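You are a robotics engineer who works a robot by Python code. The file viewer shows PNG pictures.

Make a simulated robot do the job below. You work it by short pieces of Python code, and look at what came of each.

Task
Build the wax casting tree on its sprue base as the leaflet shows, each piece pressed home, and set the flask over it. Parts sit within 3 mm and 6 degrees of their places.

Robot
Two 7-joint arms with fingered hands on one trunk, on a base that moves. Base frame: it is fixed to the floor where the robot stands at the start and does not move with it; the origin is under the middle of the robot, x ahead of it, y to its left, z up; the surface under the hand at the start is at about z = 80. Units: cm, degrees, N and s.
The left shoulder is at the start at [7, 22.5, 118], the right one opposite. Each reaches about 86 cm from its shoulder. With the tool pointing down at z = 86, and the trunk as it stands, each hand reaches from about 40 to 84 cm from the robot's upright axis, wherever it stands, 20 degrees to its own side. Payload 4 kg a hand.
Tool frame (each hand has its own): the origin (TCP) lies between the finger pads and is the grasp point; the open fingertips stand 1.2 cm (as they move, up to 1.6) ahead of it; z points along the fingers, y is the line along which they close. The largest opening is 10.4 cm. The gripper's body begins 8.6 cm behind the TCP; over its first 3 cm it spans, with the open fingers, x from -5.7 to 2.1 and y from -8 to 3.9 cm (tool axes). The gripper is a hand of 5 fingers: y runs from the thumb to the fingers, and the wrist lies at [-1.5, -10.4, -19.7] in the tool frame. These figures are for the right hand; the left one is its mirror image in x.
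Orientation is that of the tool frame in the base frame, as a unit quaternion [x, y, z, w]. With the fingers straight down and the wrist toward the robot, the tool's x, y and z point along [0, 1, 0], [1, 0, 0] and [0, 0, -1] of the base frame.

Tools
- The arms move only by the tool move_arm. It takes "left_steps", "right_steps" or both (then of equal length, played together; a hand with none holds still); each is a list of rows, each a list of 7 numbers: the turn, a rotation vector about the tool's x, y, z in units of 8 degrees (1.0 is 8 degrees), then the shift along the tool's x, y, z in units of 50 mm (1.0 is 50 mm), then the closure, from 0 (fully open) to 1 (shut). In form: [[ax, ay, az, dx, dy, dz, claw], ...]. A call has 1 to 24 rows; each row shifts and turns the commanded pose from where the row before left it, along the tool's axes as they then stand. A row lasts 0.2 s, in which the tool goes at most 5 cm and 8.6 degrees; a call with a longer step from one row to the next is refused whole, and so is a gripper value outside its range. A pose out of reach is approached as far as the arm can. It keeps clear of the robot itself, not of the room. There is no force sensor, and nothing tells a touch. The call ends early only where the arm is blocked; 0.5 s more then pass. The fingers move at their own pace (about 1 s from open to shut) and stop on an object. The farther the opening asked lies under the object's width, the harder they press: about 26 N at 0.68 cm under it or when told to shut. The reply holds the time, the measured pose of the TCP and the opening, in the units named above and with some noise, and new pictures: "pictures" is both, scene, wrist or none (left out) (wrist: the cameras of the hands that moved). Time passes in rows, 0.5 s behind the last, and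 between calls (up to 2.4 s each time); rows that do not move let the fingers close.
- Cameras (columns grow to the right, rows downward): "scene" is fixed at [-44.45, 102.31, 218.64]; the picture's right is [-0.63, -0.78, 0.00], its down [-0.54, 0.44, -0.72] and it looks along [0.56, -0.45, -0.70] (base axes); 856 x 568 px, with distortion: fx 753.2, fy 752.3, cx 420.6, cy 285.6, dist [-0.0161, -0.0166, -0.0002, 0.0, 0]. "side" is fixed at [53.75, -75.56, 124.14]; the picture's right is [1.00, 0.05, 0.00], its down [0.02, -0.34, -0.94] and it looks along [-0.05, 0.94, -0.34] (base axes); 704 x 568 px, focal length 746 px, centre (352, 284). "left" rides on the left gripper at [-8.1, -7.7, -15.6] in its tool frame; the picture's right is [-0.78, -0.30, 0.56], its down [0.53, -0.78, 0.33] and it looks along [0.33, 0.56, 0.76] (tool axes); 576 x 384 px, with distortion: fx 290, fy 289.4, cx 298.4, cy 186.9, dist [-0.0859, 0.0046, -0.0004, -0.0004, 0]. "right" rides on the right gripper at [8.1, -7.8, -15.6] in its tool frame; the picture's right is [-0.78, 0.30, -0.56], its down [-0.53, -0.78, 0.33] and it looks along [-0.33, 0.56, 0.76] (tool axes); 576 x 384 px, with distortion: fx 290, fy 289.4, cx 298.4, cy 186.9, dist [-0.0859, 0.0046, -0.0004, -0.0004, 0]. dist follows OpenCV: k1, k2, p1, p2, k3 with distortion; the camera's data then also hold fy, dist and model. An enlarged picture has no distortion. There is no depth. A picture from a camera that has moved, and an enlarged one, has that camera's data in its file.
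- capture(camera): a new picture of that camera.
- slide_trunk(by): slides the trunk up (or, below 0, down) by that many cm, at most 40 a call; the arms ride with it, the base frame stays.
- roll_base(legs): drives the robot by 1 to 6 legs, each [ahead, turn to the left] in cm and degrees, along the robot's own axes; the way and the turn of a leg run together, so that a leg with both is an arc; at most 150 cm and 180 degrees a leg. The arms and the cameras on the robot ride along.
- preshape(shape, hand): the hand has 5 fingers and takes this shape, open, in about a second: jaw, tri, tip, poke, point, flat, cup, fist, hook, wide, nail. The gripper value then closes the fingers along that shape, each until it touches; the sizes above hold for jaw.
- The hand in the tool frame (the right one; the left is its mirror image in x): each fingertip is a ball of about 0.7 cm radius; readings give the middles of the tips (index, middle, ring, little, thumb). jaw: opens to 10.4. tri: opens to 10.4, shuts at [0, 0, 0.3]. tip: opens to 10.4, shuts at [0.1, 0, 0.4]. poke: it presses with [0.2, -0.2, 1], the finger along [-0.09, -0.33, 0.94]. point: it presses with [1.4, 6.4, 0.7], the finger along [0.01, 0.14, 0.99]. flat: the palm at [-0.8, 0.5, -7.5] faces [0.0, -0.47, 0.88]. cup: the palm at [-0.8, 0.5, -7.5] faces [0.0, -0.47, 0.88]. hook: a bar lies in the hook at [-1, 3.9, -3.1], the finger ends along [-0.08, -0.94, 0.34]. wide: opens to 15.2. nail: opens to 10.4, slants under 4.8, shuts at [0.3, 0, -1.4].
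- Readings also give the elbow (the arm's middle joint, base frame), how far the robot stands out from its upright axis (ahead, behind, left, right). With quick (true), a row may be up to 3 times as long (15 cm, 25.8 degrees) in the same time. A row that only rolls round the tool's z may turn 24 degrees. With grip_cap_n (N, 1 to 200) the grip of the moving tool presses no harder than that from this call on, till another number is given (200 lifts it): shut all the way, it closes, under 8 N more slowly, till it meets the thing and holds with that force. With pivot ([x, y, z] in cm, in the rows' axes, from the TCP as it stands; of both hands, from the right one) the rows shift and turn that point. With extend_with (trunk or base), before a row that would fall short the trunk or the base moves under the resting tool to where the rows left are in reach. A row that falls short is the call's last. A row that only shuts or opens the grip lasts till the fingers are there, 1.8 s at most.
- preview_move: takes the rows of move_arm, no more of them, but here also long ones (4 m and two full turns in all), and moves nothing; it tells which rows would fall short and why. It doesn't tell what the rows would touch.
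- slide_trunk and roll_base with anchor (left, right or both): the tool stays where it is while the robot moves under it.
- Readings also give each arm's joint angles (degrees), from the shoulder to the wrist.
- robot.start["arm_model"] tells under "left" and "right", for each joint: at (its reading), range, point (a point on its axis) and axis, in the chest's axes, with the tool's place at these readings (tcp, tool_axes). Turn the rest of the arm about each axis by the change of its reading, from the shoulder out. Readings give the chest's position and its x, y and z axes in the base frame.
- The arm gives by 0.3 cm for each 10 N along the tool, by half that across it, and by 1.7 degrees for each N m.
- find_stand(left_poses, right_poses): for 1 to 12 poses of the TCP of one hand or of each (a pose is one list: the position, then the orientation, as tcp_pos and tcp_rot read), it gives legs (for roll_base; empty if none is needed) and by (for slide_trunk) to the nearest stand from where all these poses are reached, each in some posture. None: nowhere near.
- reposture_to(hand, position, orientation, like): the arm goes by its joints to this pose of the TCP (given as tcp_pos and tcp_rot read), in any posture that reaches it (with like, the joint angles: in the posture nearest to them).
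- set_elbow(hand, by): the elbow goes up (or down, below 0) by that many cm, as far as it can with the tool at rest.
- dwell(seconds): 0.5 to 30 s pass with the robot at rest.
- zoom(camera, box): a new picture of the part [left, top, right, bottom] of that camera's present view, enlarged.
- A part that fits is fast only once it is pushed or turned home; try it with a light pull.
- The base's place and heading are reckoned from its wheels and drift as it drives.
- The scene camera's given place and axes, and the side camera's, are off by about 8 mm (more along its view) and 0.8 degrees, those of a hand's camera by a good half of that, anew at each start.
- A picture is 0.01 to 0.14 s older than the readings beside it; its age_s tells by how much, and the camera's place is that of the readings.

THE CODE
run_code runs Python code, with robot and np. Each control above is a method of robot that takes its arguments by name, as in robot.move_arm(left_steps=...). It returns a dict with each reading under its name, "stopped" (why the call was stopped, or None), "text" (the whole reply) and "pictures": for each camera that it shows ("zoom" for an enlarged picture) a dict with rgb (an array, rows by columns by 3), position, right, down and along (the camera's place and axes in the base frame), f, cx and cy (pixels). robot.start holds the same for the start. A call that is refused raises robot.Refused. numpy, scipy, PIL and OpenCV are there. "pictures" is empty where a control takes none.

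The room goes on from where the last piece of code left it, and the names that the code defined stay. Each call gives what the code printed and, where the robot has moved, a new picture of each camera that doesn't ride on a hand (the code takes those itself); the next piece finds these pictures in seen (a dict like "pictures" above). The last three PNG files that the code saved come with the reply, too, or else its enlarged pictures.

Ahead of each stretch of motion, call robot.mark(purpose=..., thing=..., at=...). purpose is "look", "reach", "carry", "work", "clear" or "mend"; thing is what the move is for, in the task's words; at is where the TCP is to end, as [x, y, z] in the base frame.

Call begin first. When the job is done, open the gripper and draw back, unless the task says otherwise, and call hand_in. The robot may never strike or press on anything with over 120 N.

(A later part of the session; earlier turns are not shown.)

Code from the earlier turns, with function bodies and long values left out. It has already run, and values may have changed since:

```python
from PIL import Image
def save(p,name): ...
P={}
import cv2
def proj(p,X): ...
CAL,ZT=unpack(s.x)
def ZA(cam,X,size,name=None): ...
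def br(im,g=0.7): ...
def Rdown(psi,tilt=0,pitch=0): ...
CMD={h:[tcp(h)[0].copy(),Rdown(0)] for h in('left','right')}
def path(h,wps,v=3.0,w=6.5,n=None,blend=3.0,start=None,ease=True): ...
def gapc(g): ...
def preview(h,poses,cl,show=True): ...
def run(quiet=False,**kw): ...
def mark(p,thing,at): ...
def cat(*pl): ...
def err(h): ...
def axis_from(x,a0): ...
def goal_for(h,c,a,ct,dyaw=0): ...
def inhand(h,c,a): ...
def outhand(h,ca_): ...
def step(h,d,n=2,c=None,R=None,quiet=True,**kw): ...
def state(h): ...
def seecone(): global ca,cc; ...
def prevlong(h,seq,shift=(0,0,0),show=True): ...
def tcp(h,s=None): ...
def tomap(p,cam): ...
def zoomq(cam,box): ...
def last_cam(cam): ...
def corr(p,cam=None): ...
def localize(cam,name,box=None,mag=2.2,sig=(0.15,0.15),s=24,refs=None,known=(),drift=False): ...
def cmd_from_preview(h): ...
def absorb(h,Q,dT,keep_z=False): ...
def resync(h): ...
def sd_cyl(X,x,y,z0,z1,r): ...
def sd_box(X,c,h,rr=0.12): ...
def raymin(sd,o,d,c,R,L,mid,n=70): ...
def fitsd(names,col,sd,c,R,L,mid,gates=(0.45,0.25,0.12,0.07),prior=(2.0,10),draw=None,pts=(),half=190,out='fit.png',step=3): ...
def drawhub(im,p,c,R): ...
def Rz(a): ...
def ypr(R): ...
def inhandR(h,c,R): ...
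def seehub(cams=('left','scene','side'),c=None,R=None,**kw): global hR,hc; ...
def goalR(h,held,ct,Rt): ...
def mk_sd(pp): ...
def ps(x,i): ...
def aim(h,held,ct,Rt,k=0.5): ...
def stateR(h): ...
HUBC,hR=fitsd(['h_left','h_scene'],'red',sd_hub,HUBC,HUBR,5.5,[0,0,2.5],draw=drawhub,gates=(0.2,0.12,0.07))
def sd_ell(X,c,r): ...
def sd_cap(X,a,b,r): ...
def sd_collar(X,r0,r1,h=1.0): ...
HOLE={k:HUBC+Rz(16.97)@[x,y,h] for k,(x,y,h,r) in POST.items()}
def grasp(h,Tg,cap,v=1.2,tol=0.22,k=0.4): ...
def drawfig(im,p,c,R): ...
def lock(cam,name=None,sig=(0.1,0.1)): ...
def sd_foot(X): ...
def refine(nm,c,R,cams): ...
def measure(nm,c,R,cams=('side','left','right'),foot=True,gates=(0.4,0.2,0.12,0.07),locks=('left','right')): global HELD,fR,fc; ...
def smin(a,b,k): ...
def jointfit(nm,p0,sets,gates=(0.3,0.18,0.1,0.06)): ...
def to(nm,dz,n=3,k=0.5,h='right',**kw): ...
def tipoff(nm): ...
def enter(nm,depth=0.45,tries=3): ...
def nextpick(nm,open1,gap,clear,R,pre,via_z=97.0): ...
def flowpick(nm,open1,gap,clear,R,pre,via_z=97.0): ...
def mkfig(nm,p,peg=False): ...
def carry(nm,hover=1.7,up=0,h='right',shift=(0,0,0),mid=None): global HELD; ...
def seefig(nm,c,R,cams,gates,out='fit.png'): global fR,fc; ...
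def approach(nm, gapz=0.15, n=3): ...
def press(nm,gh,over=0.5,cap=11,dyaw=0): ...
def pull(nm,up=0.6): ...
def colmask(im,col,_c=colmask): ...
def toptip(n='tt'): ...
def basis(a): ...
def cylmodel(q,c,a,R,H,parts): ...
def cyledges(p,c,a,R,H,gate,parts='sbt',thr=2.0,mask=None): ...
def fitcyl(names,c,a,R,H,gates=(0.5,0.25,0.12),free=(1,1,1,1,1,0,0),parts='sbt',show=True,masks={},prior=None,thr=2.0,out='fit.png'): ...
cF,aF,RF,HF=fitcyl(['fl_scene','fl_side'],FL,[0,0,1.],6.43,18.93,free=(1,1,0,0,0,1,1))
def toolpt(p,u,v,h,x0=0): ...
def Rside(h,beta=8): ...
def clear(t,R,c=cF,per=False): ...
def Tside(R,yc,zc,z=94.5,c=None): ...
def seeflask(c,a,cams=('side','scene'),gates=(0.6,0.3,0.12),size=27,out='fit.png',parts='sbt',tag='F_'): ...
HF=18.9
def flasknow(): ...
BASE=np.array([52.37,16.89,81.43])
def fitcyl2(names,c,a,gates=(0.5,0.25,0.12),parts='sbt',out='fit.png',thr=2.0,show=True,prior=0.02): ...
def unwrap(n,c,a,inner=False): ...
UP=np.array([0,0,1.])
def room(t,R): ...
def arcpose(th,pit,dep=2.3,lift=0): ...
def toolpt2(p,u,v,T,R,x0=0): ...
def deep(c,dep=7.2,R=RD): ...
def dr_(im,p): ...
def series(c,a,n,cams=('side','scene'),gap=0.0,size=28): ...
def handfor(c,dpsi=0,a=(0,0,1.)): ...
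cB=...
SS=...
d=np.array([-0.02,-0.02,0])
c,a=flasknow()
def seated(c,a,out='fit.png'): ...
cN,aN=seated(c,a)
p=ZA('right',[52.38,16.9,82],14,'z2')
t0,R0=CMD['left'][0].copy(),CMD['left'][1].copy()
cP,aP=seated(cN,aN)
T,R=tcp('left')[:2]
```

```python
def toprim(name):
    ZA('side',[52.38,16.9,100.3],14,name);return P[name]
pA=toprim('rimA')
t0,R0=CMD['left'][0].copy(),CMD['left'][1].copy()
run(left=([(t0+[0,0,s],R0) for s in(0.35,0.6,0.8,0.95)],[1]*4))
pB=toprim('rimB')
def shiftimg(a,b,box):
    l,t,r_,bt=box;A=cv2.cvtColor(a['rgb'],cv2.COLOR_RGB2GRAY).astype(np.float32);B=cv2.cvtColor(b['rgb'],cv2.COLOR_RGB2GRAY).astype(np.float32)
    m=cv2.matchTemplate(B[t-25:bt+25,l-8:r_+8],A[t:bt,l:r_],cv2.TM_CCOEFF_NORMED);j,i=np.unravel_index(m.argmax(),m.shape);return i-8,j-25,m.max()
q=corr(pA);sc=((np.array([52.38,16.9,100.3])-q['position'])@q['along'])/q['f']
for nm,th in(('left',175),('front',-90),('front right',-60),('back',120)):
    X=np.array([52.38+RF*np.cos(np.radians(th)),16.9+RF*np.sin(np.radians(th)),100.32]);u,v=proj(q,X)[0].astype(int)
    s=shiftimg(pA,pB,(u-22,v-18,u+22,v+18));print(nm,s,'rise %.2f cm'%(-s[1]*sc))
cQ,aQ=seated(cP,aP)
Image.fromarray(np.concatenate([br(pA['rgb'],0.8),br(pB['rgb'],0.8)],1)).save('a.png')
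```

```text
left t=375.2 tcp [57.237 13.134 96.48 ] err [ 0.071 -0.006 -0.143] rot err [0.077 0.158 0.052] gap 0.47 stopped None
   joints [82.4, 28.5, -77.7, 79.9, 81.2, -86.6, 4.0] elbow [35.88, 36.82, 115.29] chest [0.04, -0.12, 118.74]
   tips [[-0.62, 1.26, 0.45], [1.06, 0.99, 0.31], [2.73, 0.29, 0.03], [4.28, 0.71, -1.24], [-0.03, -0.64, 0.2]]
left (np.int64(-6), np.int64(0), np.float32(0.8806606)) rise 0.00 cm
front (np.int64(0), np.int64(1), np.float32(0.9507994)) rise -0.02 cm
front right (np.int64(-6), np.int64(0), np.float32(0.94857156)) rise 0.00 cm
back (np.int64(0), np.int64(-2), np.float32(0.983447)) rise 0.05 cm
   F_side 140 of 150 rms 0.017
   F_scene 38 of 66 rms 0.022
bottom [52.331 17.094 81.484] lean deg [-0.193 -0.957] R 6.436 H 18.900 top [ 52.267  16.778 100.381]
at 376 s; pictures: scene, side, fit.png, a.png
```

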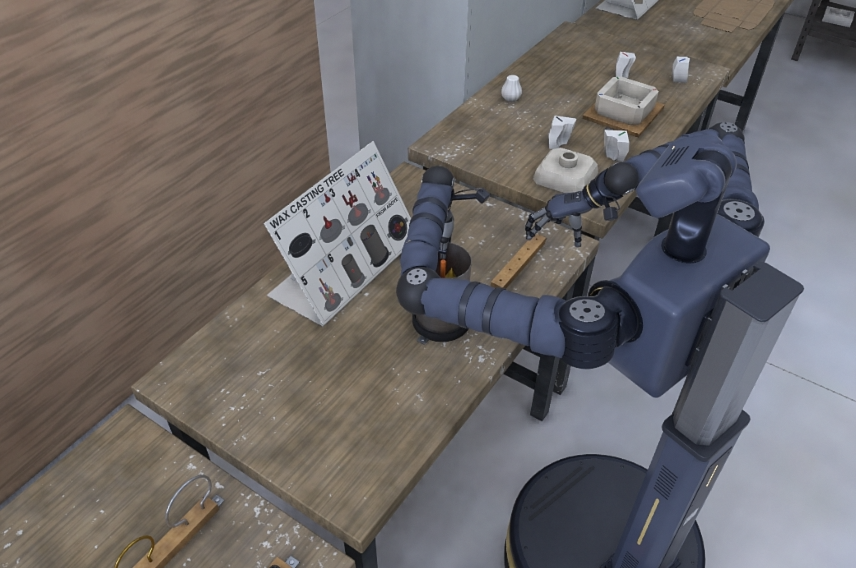

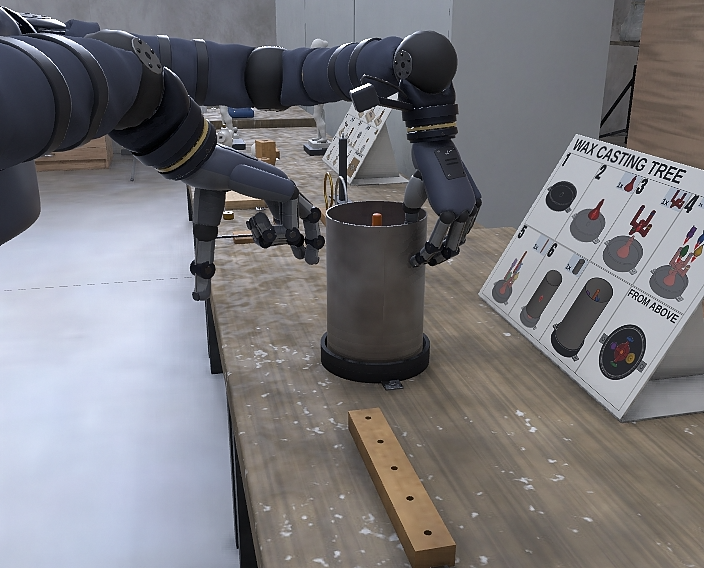

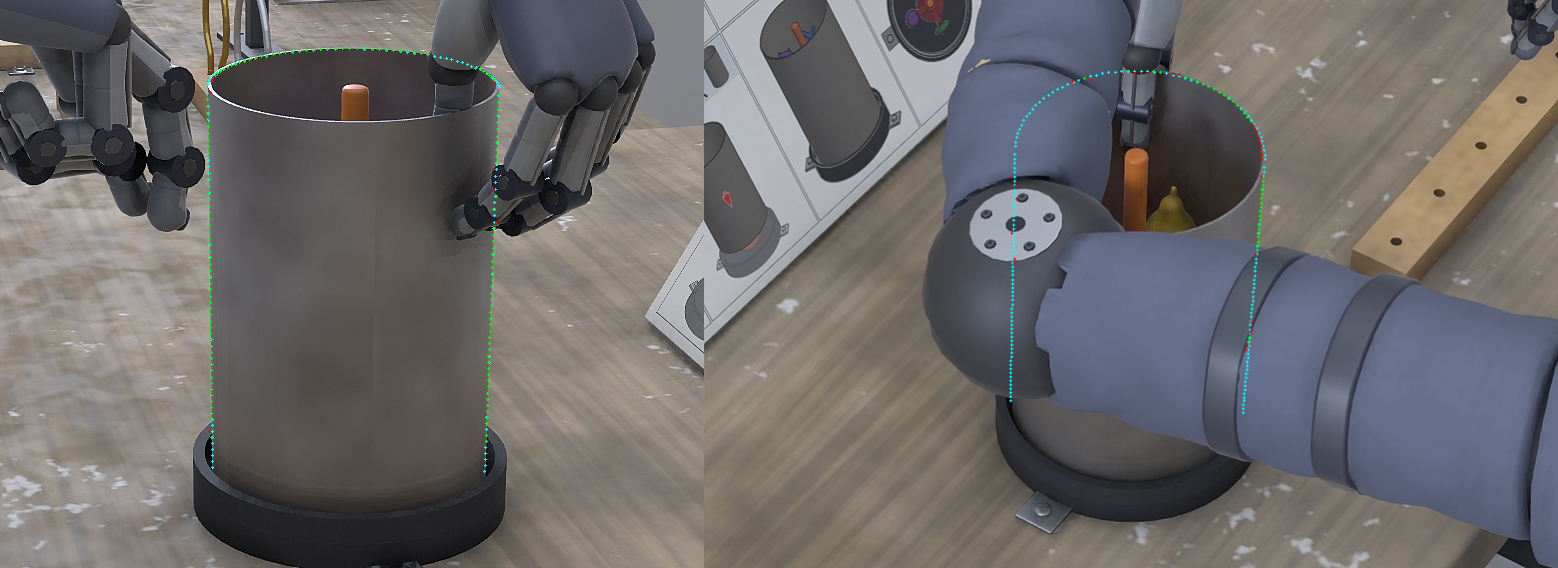

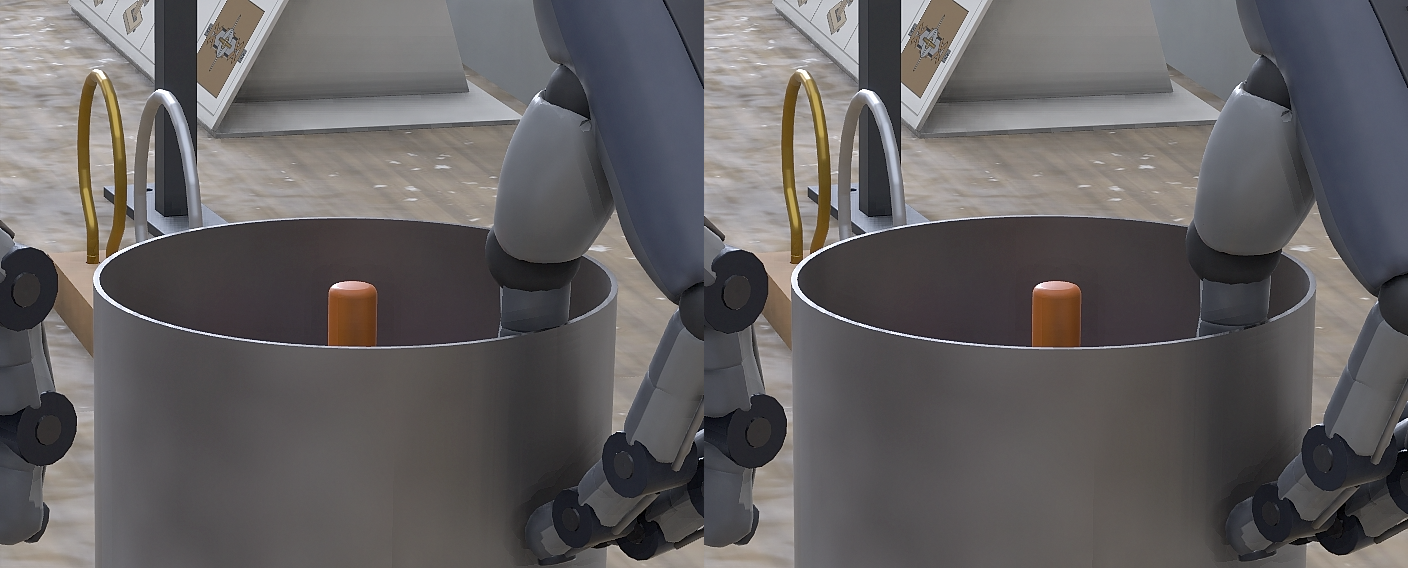

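```python
t0,R0=CMD['left'][0].copy(),CMD['left'][1].copy()
run(left=([(t0+[0,0,s],R0) for s in(0.12,0.22)],[1]*2))
pC=toprim('rimC')
for nm,th in(('left',175),('front',-90),('front right',-60),('back',120)):
    X=np.array([52.38+RF*np.cos(np.radians(th)),16.9+RF*np.sin(np.radians(th)),100.32]);u,v=proj(q,X)[0].astype(int)
    s=shiftimg(pA,pC,(u-22,v-18,u+22,v+18));print(nm,s,'rise %.2f cm'%(-s[1]*sc))
cQ2,aQ2=seated(cQ,aQ)
for c_,a_ in((cP,aP),(cQ,aQ),(cQ2,aQ2)):
    e=np.array([np.cos(np.radians(-38)),np.sin(np.radians(-38)),0]);print('gripped side z %.2f, far side z %.2f'%(c_[2]-RF*(a_@e),c_[2]+RF*(a_@e)))
Image.fromarray(np.concatenate([br(pA['rgb'],0.8),br(pC['rgb'],0.8)],1)).save('a.png')
```

```text
left t=378.6 tcp [57.178 13.314 96.83 ] err [ 0.012  0.174 -0.013] rot err [0.18  0.2   0.042] gap 0.42 stopped None
   joints [82.7, 28.5, -77.8, 79.8, 81.3, -86.7, 4.0] elbow [36.14, 36.75, 115.45] chest [0.04, -0.11, 118.76]
   tips [[-0.62, 1.26, 0.45], [1.09, 1.09, 0.54], [2.73, 0.29, 0.03], [4.28, 0.71, -1.24], [-0.14, -0.7, 0.27]]
left (np.int64(-2), np.int64(-2), np.float32(0.9265812)) rise 0.05 cm
front (np.int64(0), np.int64(-4), np.float32(0.9725228)) rise 0.10 cm
front right (np.int64(-4), np.int64(-4), np.float32(0.84193236)) rise 0.10 cm
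back (np.int64(0), np.int64(-2), np.float32(0.9872628)) rise 0.05 cm
   F_side 147 of 157 rms 0.020
   F_scene 40 of 64 rms 0.022
bottom [52.439 17.005 81.458] lean deg [-0.265 -0.328] R 6.436 H 18.900 top [ 52.351  16.897 100.358]
gripped side z 81.37, far side z 81.49
gripped side z 81.43, far side z 81.53
gripped side z 81.46, far side z 81.46
at 379 s; pictures: scene, side, fit.png, a.png
```

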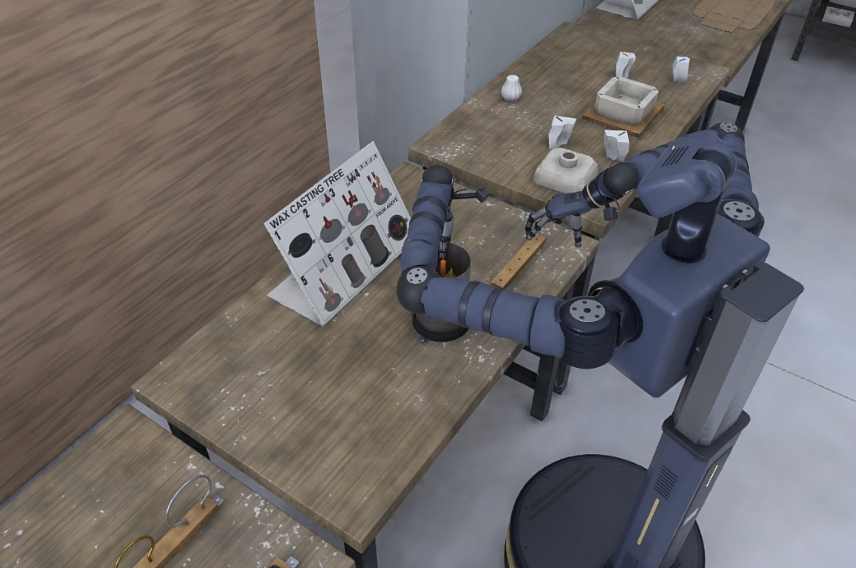

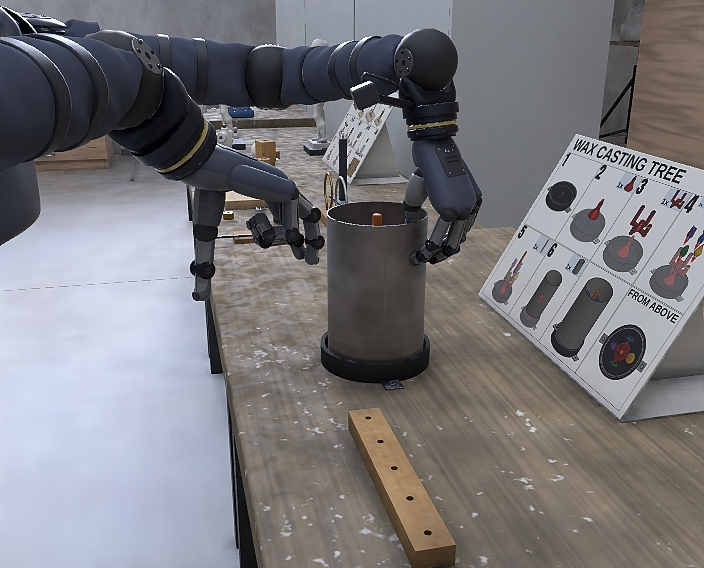

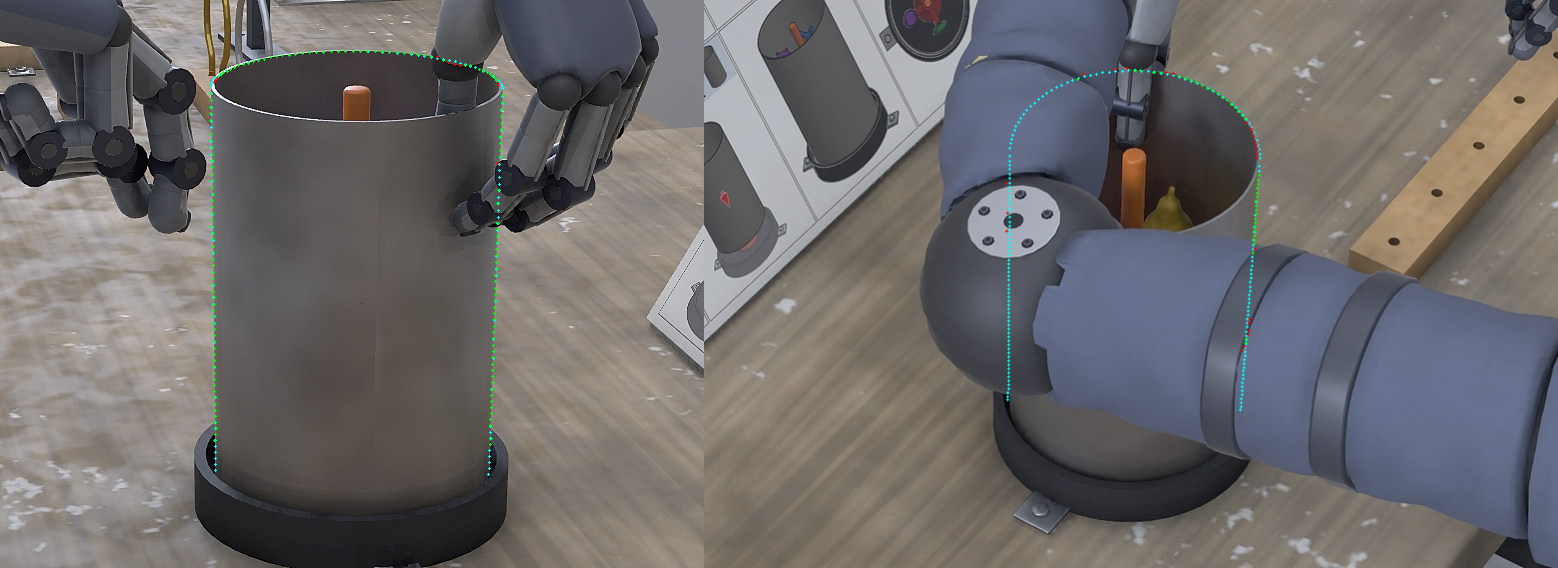

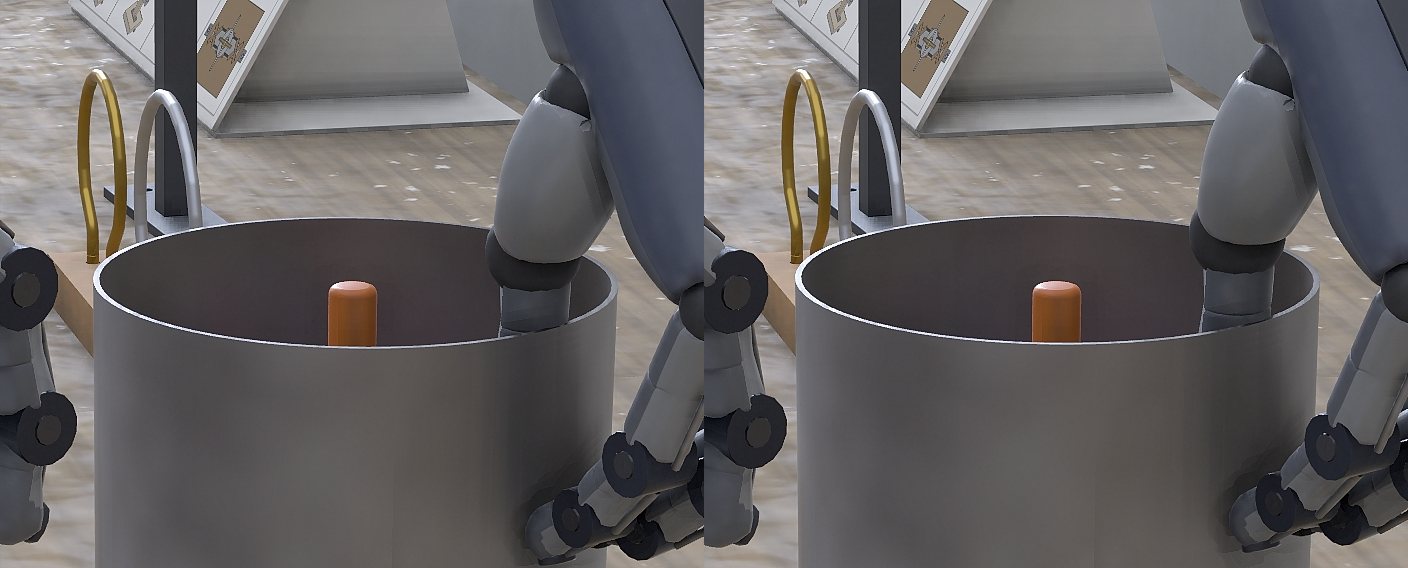

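```python
t0,R0=CMD['left'][0].copy(),CMD['left'][1].copy()
e=np.array([np.cos(np.radians(-38)),np.sin(np.radians(-38)),0])
mark('work','flask',t0+[0,0,-0.6])
run(left=([(t0+[0,0,-s]-0.05*e*min(1,s),R0) for s in(0.3,0.65,1.0,1.3,1.55,1.55)],[1]*6))
cP2,aP2=seated(cP,aP)
pD=toprim('rimD')
for nm,th in(('left',175),('front',-90),('front right',-60),('back',120)):
    X=np.array([52.38+RF*np.cos(np.radians(th)),16.9+RF*np.sin(np.radians(th)),100.32]);u,v=proj(q,X)[0].astype(int)
    s=shiftimg(pA,pD,(u-22,v-18,u+22,v+18));print(nm,s,'rise %.2f cm'%(-s[1]*sc))
Image.fromarray(np.concatenate([br(pA['rgb'],0.8),br(pD['rgb'],0.8)],1)).save('a.png')
save(robot.capture(camera='left')['pictures']['left'],'left_now.png')
```

```text
left t=380.9 tcp [57.307 12.984 96.19 ] err [ 0.18  -0.187  0.897] rot err [-0.612 -0.658  0.156] gap 0.63 stopped None
   joints [81.9, 28.6, -77.6, 79.9, 80.6, -85.3, 3.8] elbow [35.97, 37.08, 115.01] chest [-0.32, -0.07, 118.74]
   tips [[-0.62, 0.79, 0.33], [1.15, 0.86, 0.26], [2.73, 0.29, 0.03], [4.28, 0.71, -1.24], [-0.02, -0.81, 0.2]]
   F_side 143 of 151 rms 0.017
   F_scene 43 of 72 rms 0.031
bottom [52.412 17.105 81.401] lean deg [ 0.001 -0.812] R 6.436 H 18.900 top [ 52.412  16.837 100.299]
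left (np.int64(0), np.int64(1), np.float32(0.960591)) rise -0.02 cm
front (np.int64(0), np.int64(0), np.float32(0.9617632)) rise 0.00 cm
front right (np.int64(0), np.int64(0), np.float32(0.93661356)) rise 0.00 cm
back (np.int64(-3), np.int64(2), np.float32(0.9814222)) rise -0.05 cm
at 384 s; pictures: scene, side, fit.png, a.png, left_now.png
```

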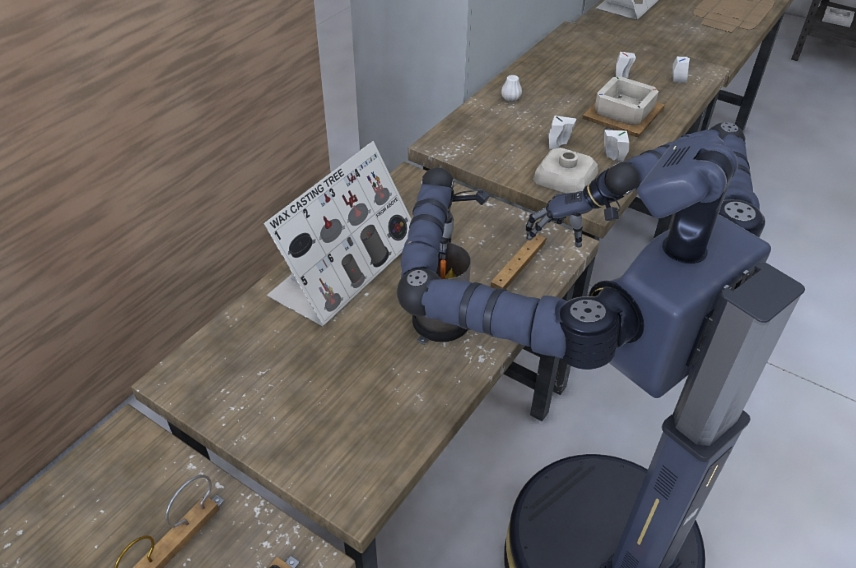

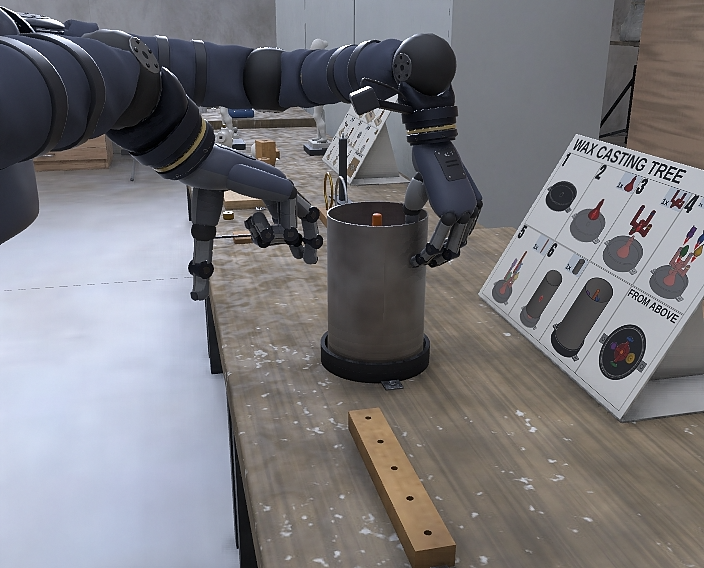

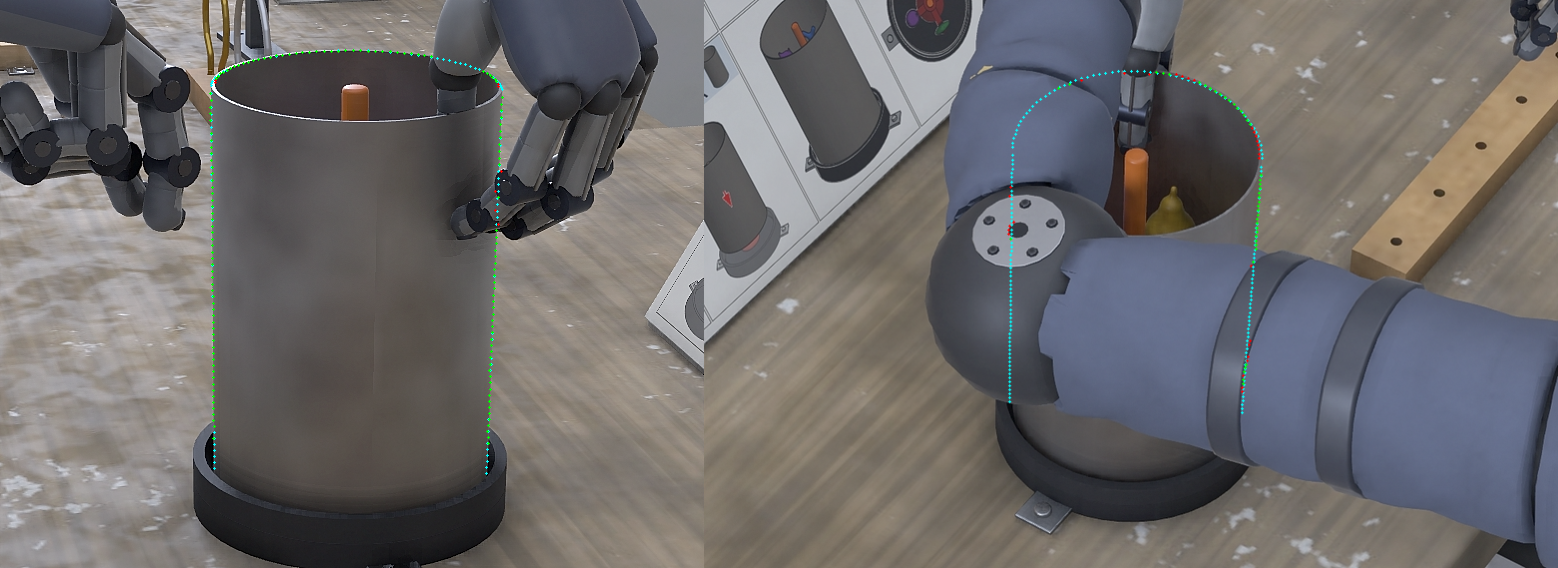

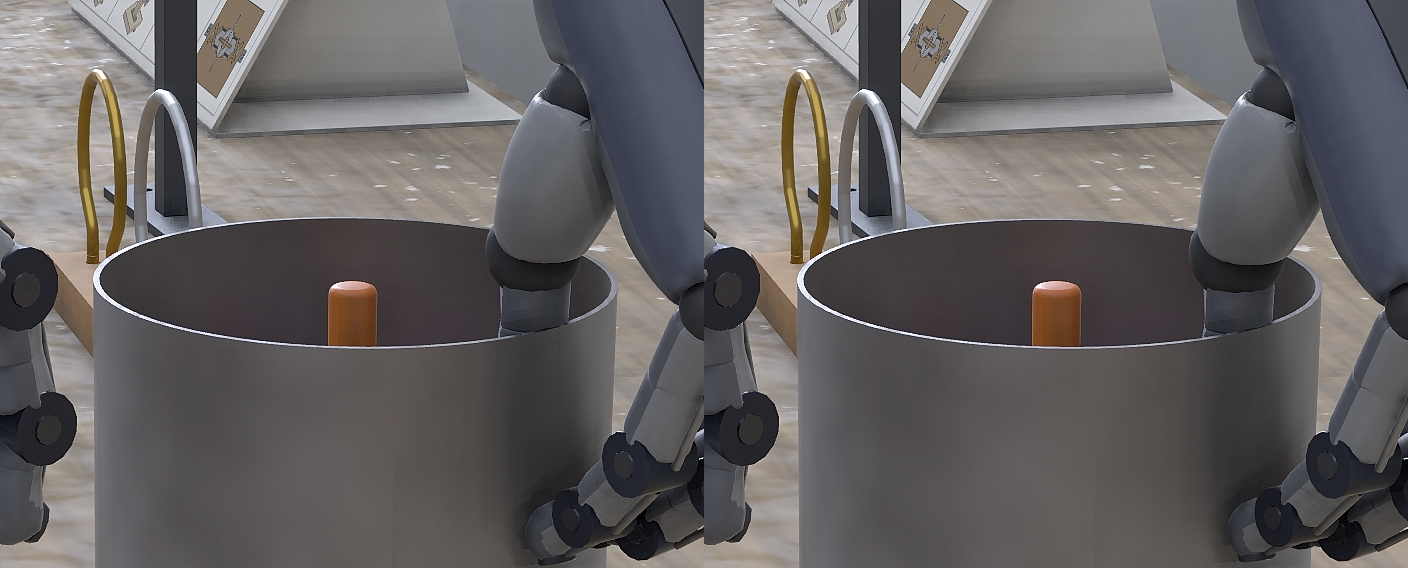

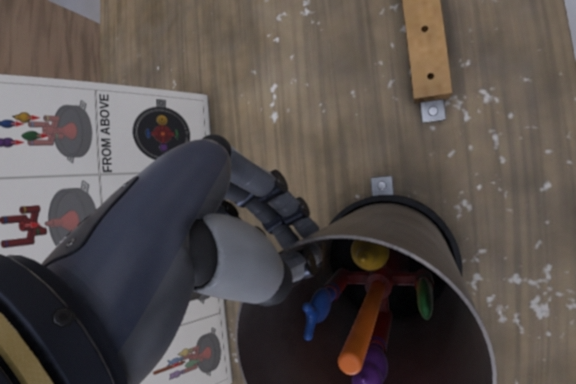

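```python
t0,R0=CMD['left'][0].copy(),CMD['left'][1].copy();co=gapc(2.2)
t1=t0+[0.05,-0.03,0.9];Tp=np.array([54,35,110.])
pl=cat(([(t0+[0.03,-0.02,0.5],R0),(t1,R0)],[1,1]),([(t1,R0)],[co]),path('left',[(t1+[0,0,8.5],R0,co),(t1+[-1,7,11],Rdown(-43,0,20),co*0.7),(Tp,Rdown(-40,0,10),0)],v=3,blend=1.5,start=(t1,R0,co)))
for (t,_),c_ in zip(*pl):print(t,round(c_,2))
r=preview('left',*pl)
if 'every row is in reach' in r['text']:
    mark('clear','flask',Tp)
    run(left=pl)
    cZ,aZ=seated(cP2,UP)
    save(robot.capture(camera='left')['pictures']['left'],'left_now.png')
```

```text
[57.157 13.151 95.793] 1
[57.177 13.141 96.193] 1
[57.177 13.141 96.193] 0.79
[57.177 13.141 97.051] 0.79
[57.177 13.141 98.842] 0.79
[ 57.177  13.141 101.386] 0.79
[ 57.157  13.275 103.902] 0.79
[ 56.921  14.929 105.331] 0.73
[ 56.573  17.367 106.202] 0.65
[ 56.222  19.814 107.034] 0.56
[ 55.856  22.33  107.606] 0.47
[ 55.484  24.87  108.086] 0.38
[ 55.112  27.409 108.566] 0.28
[ 54.74   29.949 109.046] 0.19
[ 54.377  32.424 109.513] 0.1
[ 54.122  34.165 109.842] 0.03
[ 54.  35. 110.] 0.0
every row is in reach
left fingertips at the last pose, as now bent (base frame): [[54.2, 34.2, 109.5], [55.2, 35.5, 109.5], [55.9, 37.0, 109.9], [57.4, 37.9, 111.0], [53.3, 35.6, 109.9]]
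left t=391.6 tcp [ 54.034  34.974 110.08 ] err [ 0.034 -0.026  0.08 ] rot err [0.272 0.251 0.07 ] gap 10.12 stopped None
   joints [89.4, 62.3, -65.7, 88.7, 95.5, -87.8, -13.2] elbow [23.31, 51.1, 119.07] chest [-0.11, -0.21, 118.17]
   tips [[-0.59, 5.84, 0.06], [0.98, 5.82, 0.42], [2.81, 5.97, -0.03], [4.32, 5.66, -1.93], [0.03, -5.95, 0.22]]
   F_side 155 of 163 rms 0.022
   F_scene 137 of 162 rms 0.022
bottom [52.408 16.9   81.433] lean deg [-0.008 -0.131] R 6.436 H 18.900 top [ 52.405  16.857 100.333]
at 394 s; pictures: scene, side, fit.png, left_now.png
```

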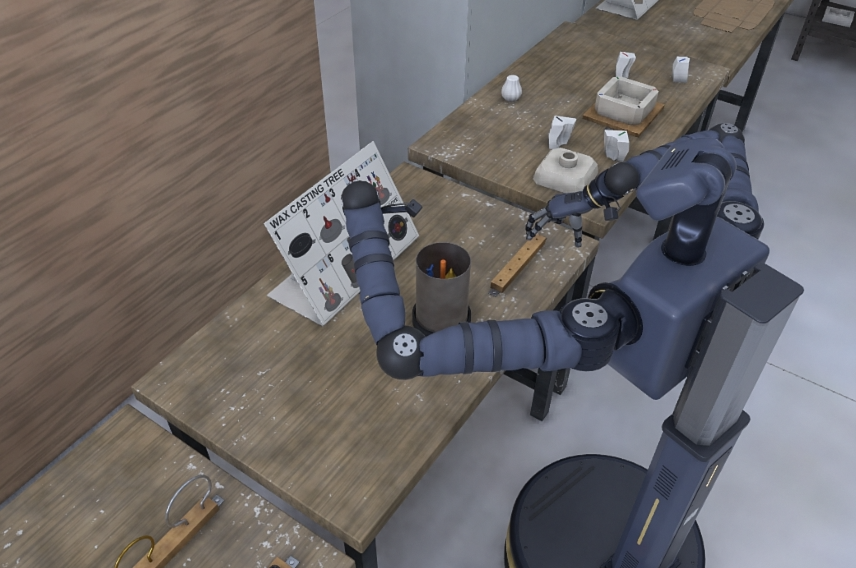

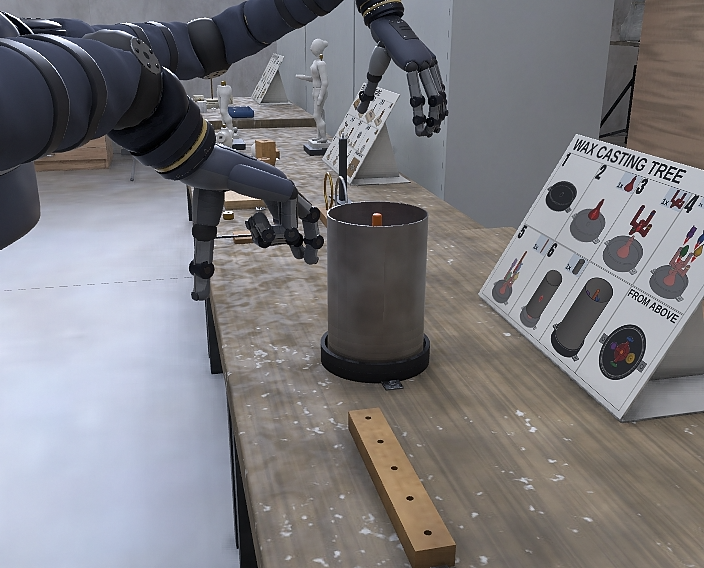

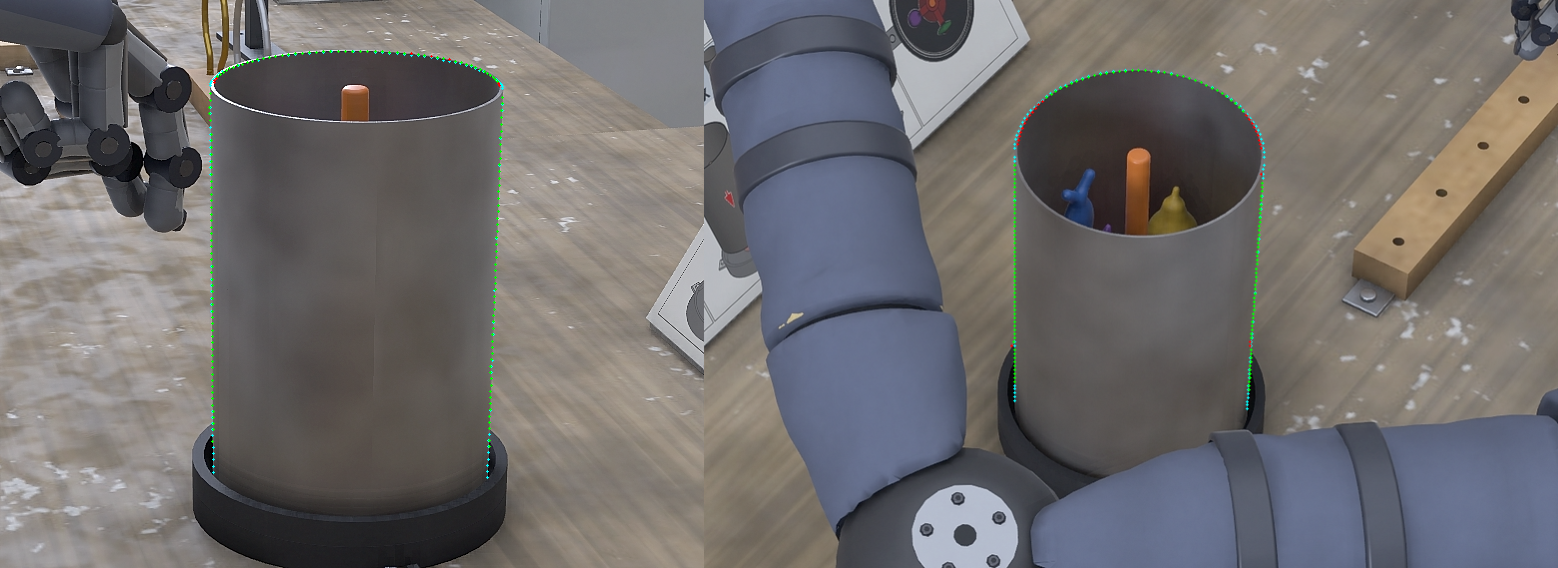

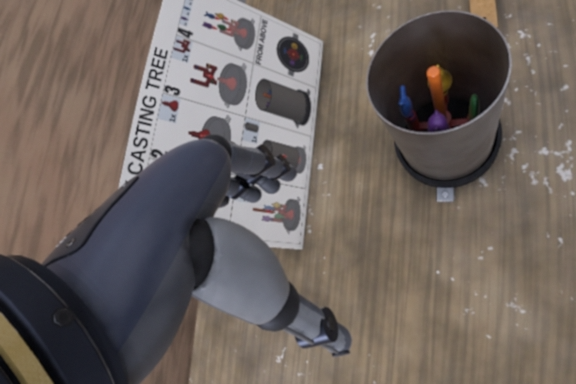

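```python
p=ZA('left',[52.38,16.9,96],17,'E_left');im1=cv2.resize(br(p['rgb'],0.6),(852,568),interpolation=cv2.INTER_CUBIC)
# same boxes as the pictures taken before the flask went on
p=ZA('scene',HUBC+[0,0,6],18,'E_scene');old=P['tr_scene']
Image.fromarray(np.concatenate([im1,br(p['rgb'],0.6)],1)).save('a.png')
qo,qn=corr(old),corr(p)
def spot(X,h=14):
    u,v=proj(qo,X)[0].astype(int);u2,v2=proj(qn,X)[0].astype(int)
    A=old['rgb'][v-h:v+h,u-h:u+h];B=p['rgb'][v2-h:v2+h,u2-h:u2+h]
    return np.concatenate([cv2.resize(br(x,0.6),(224,224),interpolation=cv2.INTER_CUBIC) for x in(A,B)],0)
Image.fromarray(np.concatenate([spot(X) for X in([52.37,16.9,100.1],HOLE['blue']+[0,0,4.7],HOLE['yellow']+[0,0,4.7],HOLE['purple']+[0.26,-0.86,4.8])],1)).save('b.png')
s0=robot.start['pictures']['side']['rgb'];s1=robot.capture(camera='side')['pictures']['side']['rgb']
c0=robot.start['pictures']['scene']['rgb'];c1_=robot.capture(camera='scene')['pictures']['scene']['rgb']
print('leaflet shift px',shiftimg({'rgb':s0},{'rgb':s1},(560,180,680,380)),'rack shift px',shiftimg({'rgb':s0},{'rgb':s1},(405,515,455,540)))
Image.fromarray(np.concatenate([c0,c1_],1)).save('c.png')
```

```text
Traceback (most recent call last):
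  File "code138", line 5, in <module>
    Image.fromarray(np.concatenate([im1,br(p['rgb'],0.6)],1)).save('a.png')
                    ~~~~~~~~~~~~~~^^^^^^^^^^^^^^^^^^^^^^^^^^
ValueError: all the input array dimensions except for the concatenation axis must match exactly, but along dimension 0, the array at index 0 has size 568 and the array at index 1 has size 569
at 396 s; pictures: 1414_zoom.png, 1415_zoom.png
```

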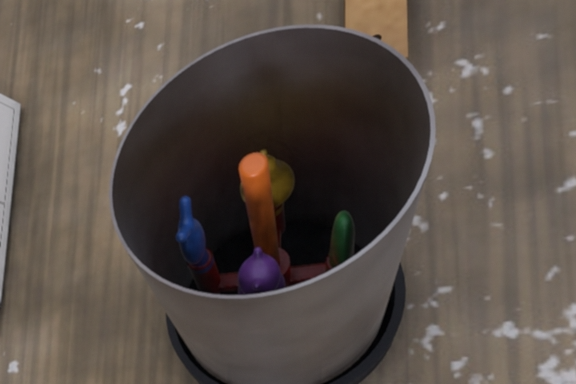

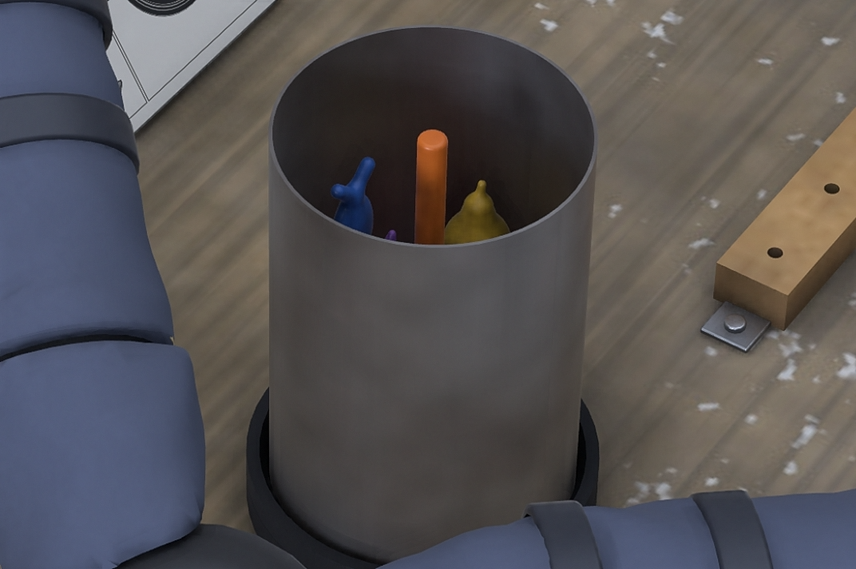

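```python
p=P['E_scene'];old=P['tr_scene']
qo,qn=corr(old),corr(p)
def spot(X,h=20):
    u,v=proj(qo,X)[0].astype(int);u2,v2=proj(qn,X)[0].astype(int)
    A=old['rgb'][v-h:v+h,u-h:u+h];B=p['rgb'][v2-h:v2+h,u2-h:u2+h]
    return np.concatenate([cv2.resize(br(x,0.6),(240,240),interpolation=cv2.INTER_CUBIC) for x in(A,B)],0)
Image.fromarray(np.concatenate([spot(np.array(X)) for X in([52.37,16.9,100.1],HOLE['blue']+[0,0,4.7],HOLE['yellow']+[0,0,4.7],HOLE['purple']+[0.26,-0.86,4.8])],1)).save('b.png')
s0=np.asarray(robot.start['pictures']['side']['rgb']);s1=np.asarray(robot.capture(camera='side')['pictures']['side']['rgb'])
c0=np.asarray(robot.start['pictures']['scene']['rgb']);c1_=np.asarray(robot.capture(camera='scene')['pictures']['scene']['rgb'])
print('leaflet shift px',shiftimg({'rgb':s0},{'rgb':s1},(560,220,680,380)),'rack shift px',shiftimg({'rgb':s0},{'rgb':s1},(405,515,455,540)))
Image.fromarray(np.concatenate([c0,c1_],1)).save('c.png')
```

```text
leaflet shift px (np.int64(0), np.int64(0), np.float32(0.99936527)) rack shift px (np.int64(8), np.int64(24), np.float32(0.6130437))
at 398 s; pictures: b.png, c.png
```

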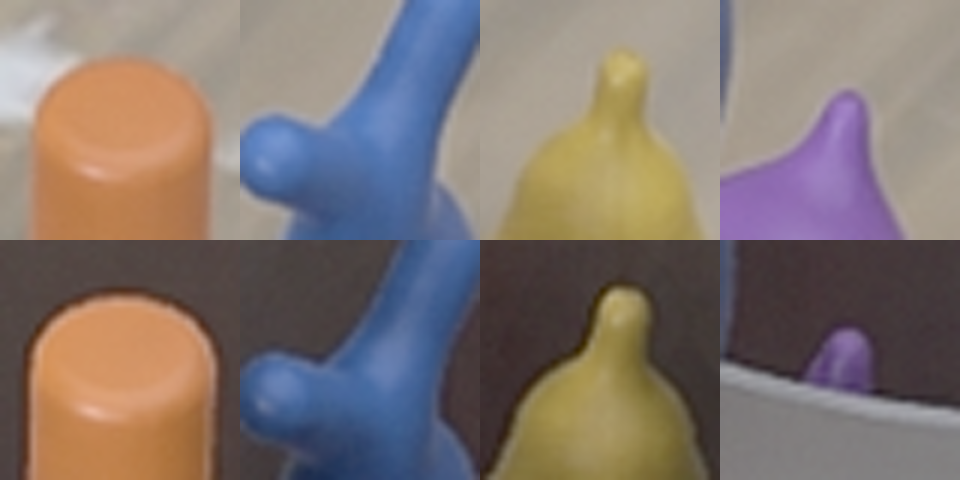

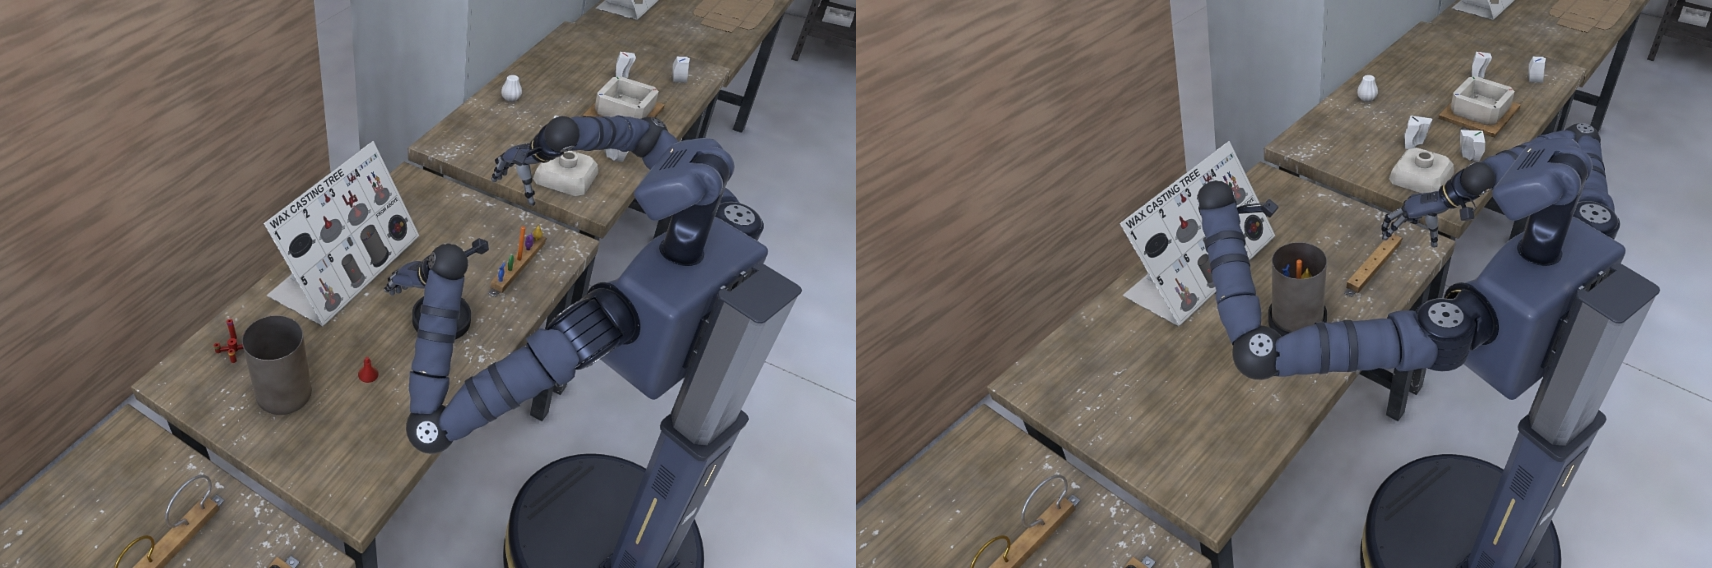

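Request:
hand_in()

```text
Handed in.
```

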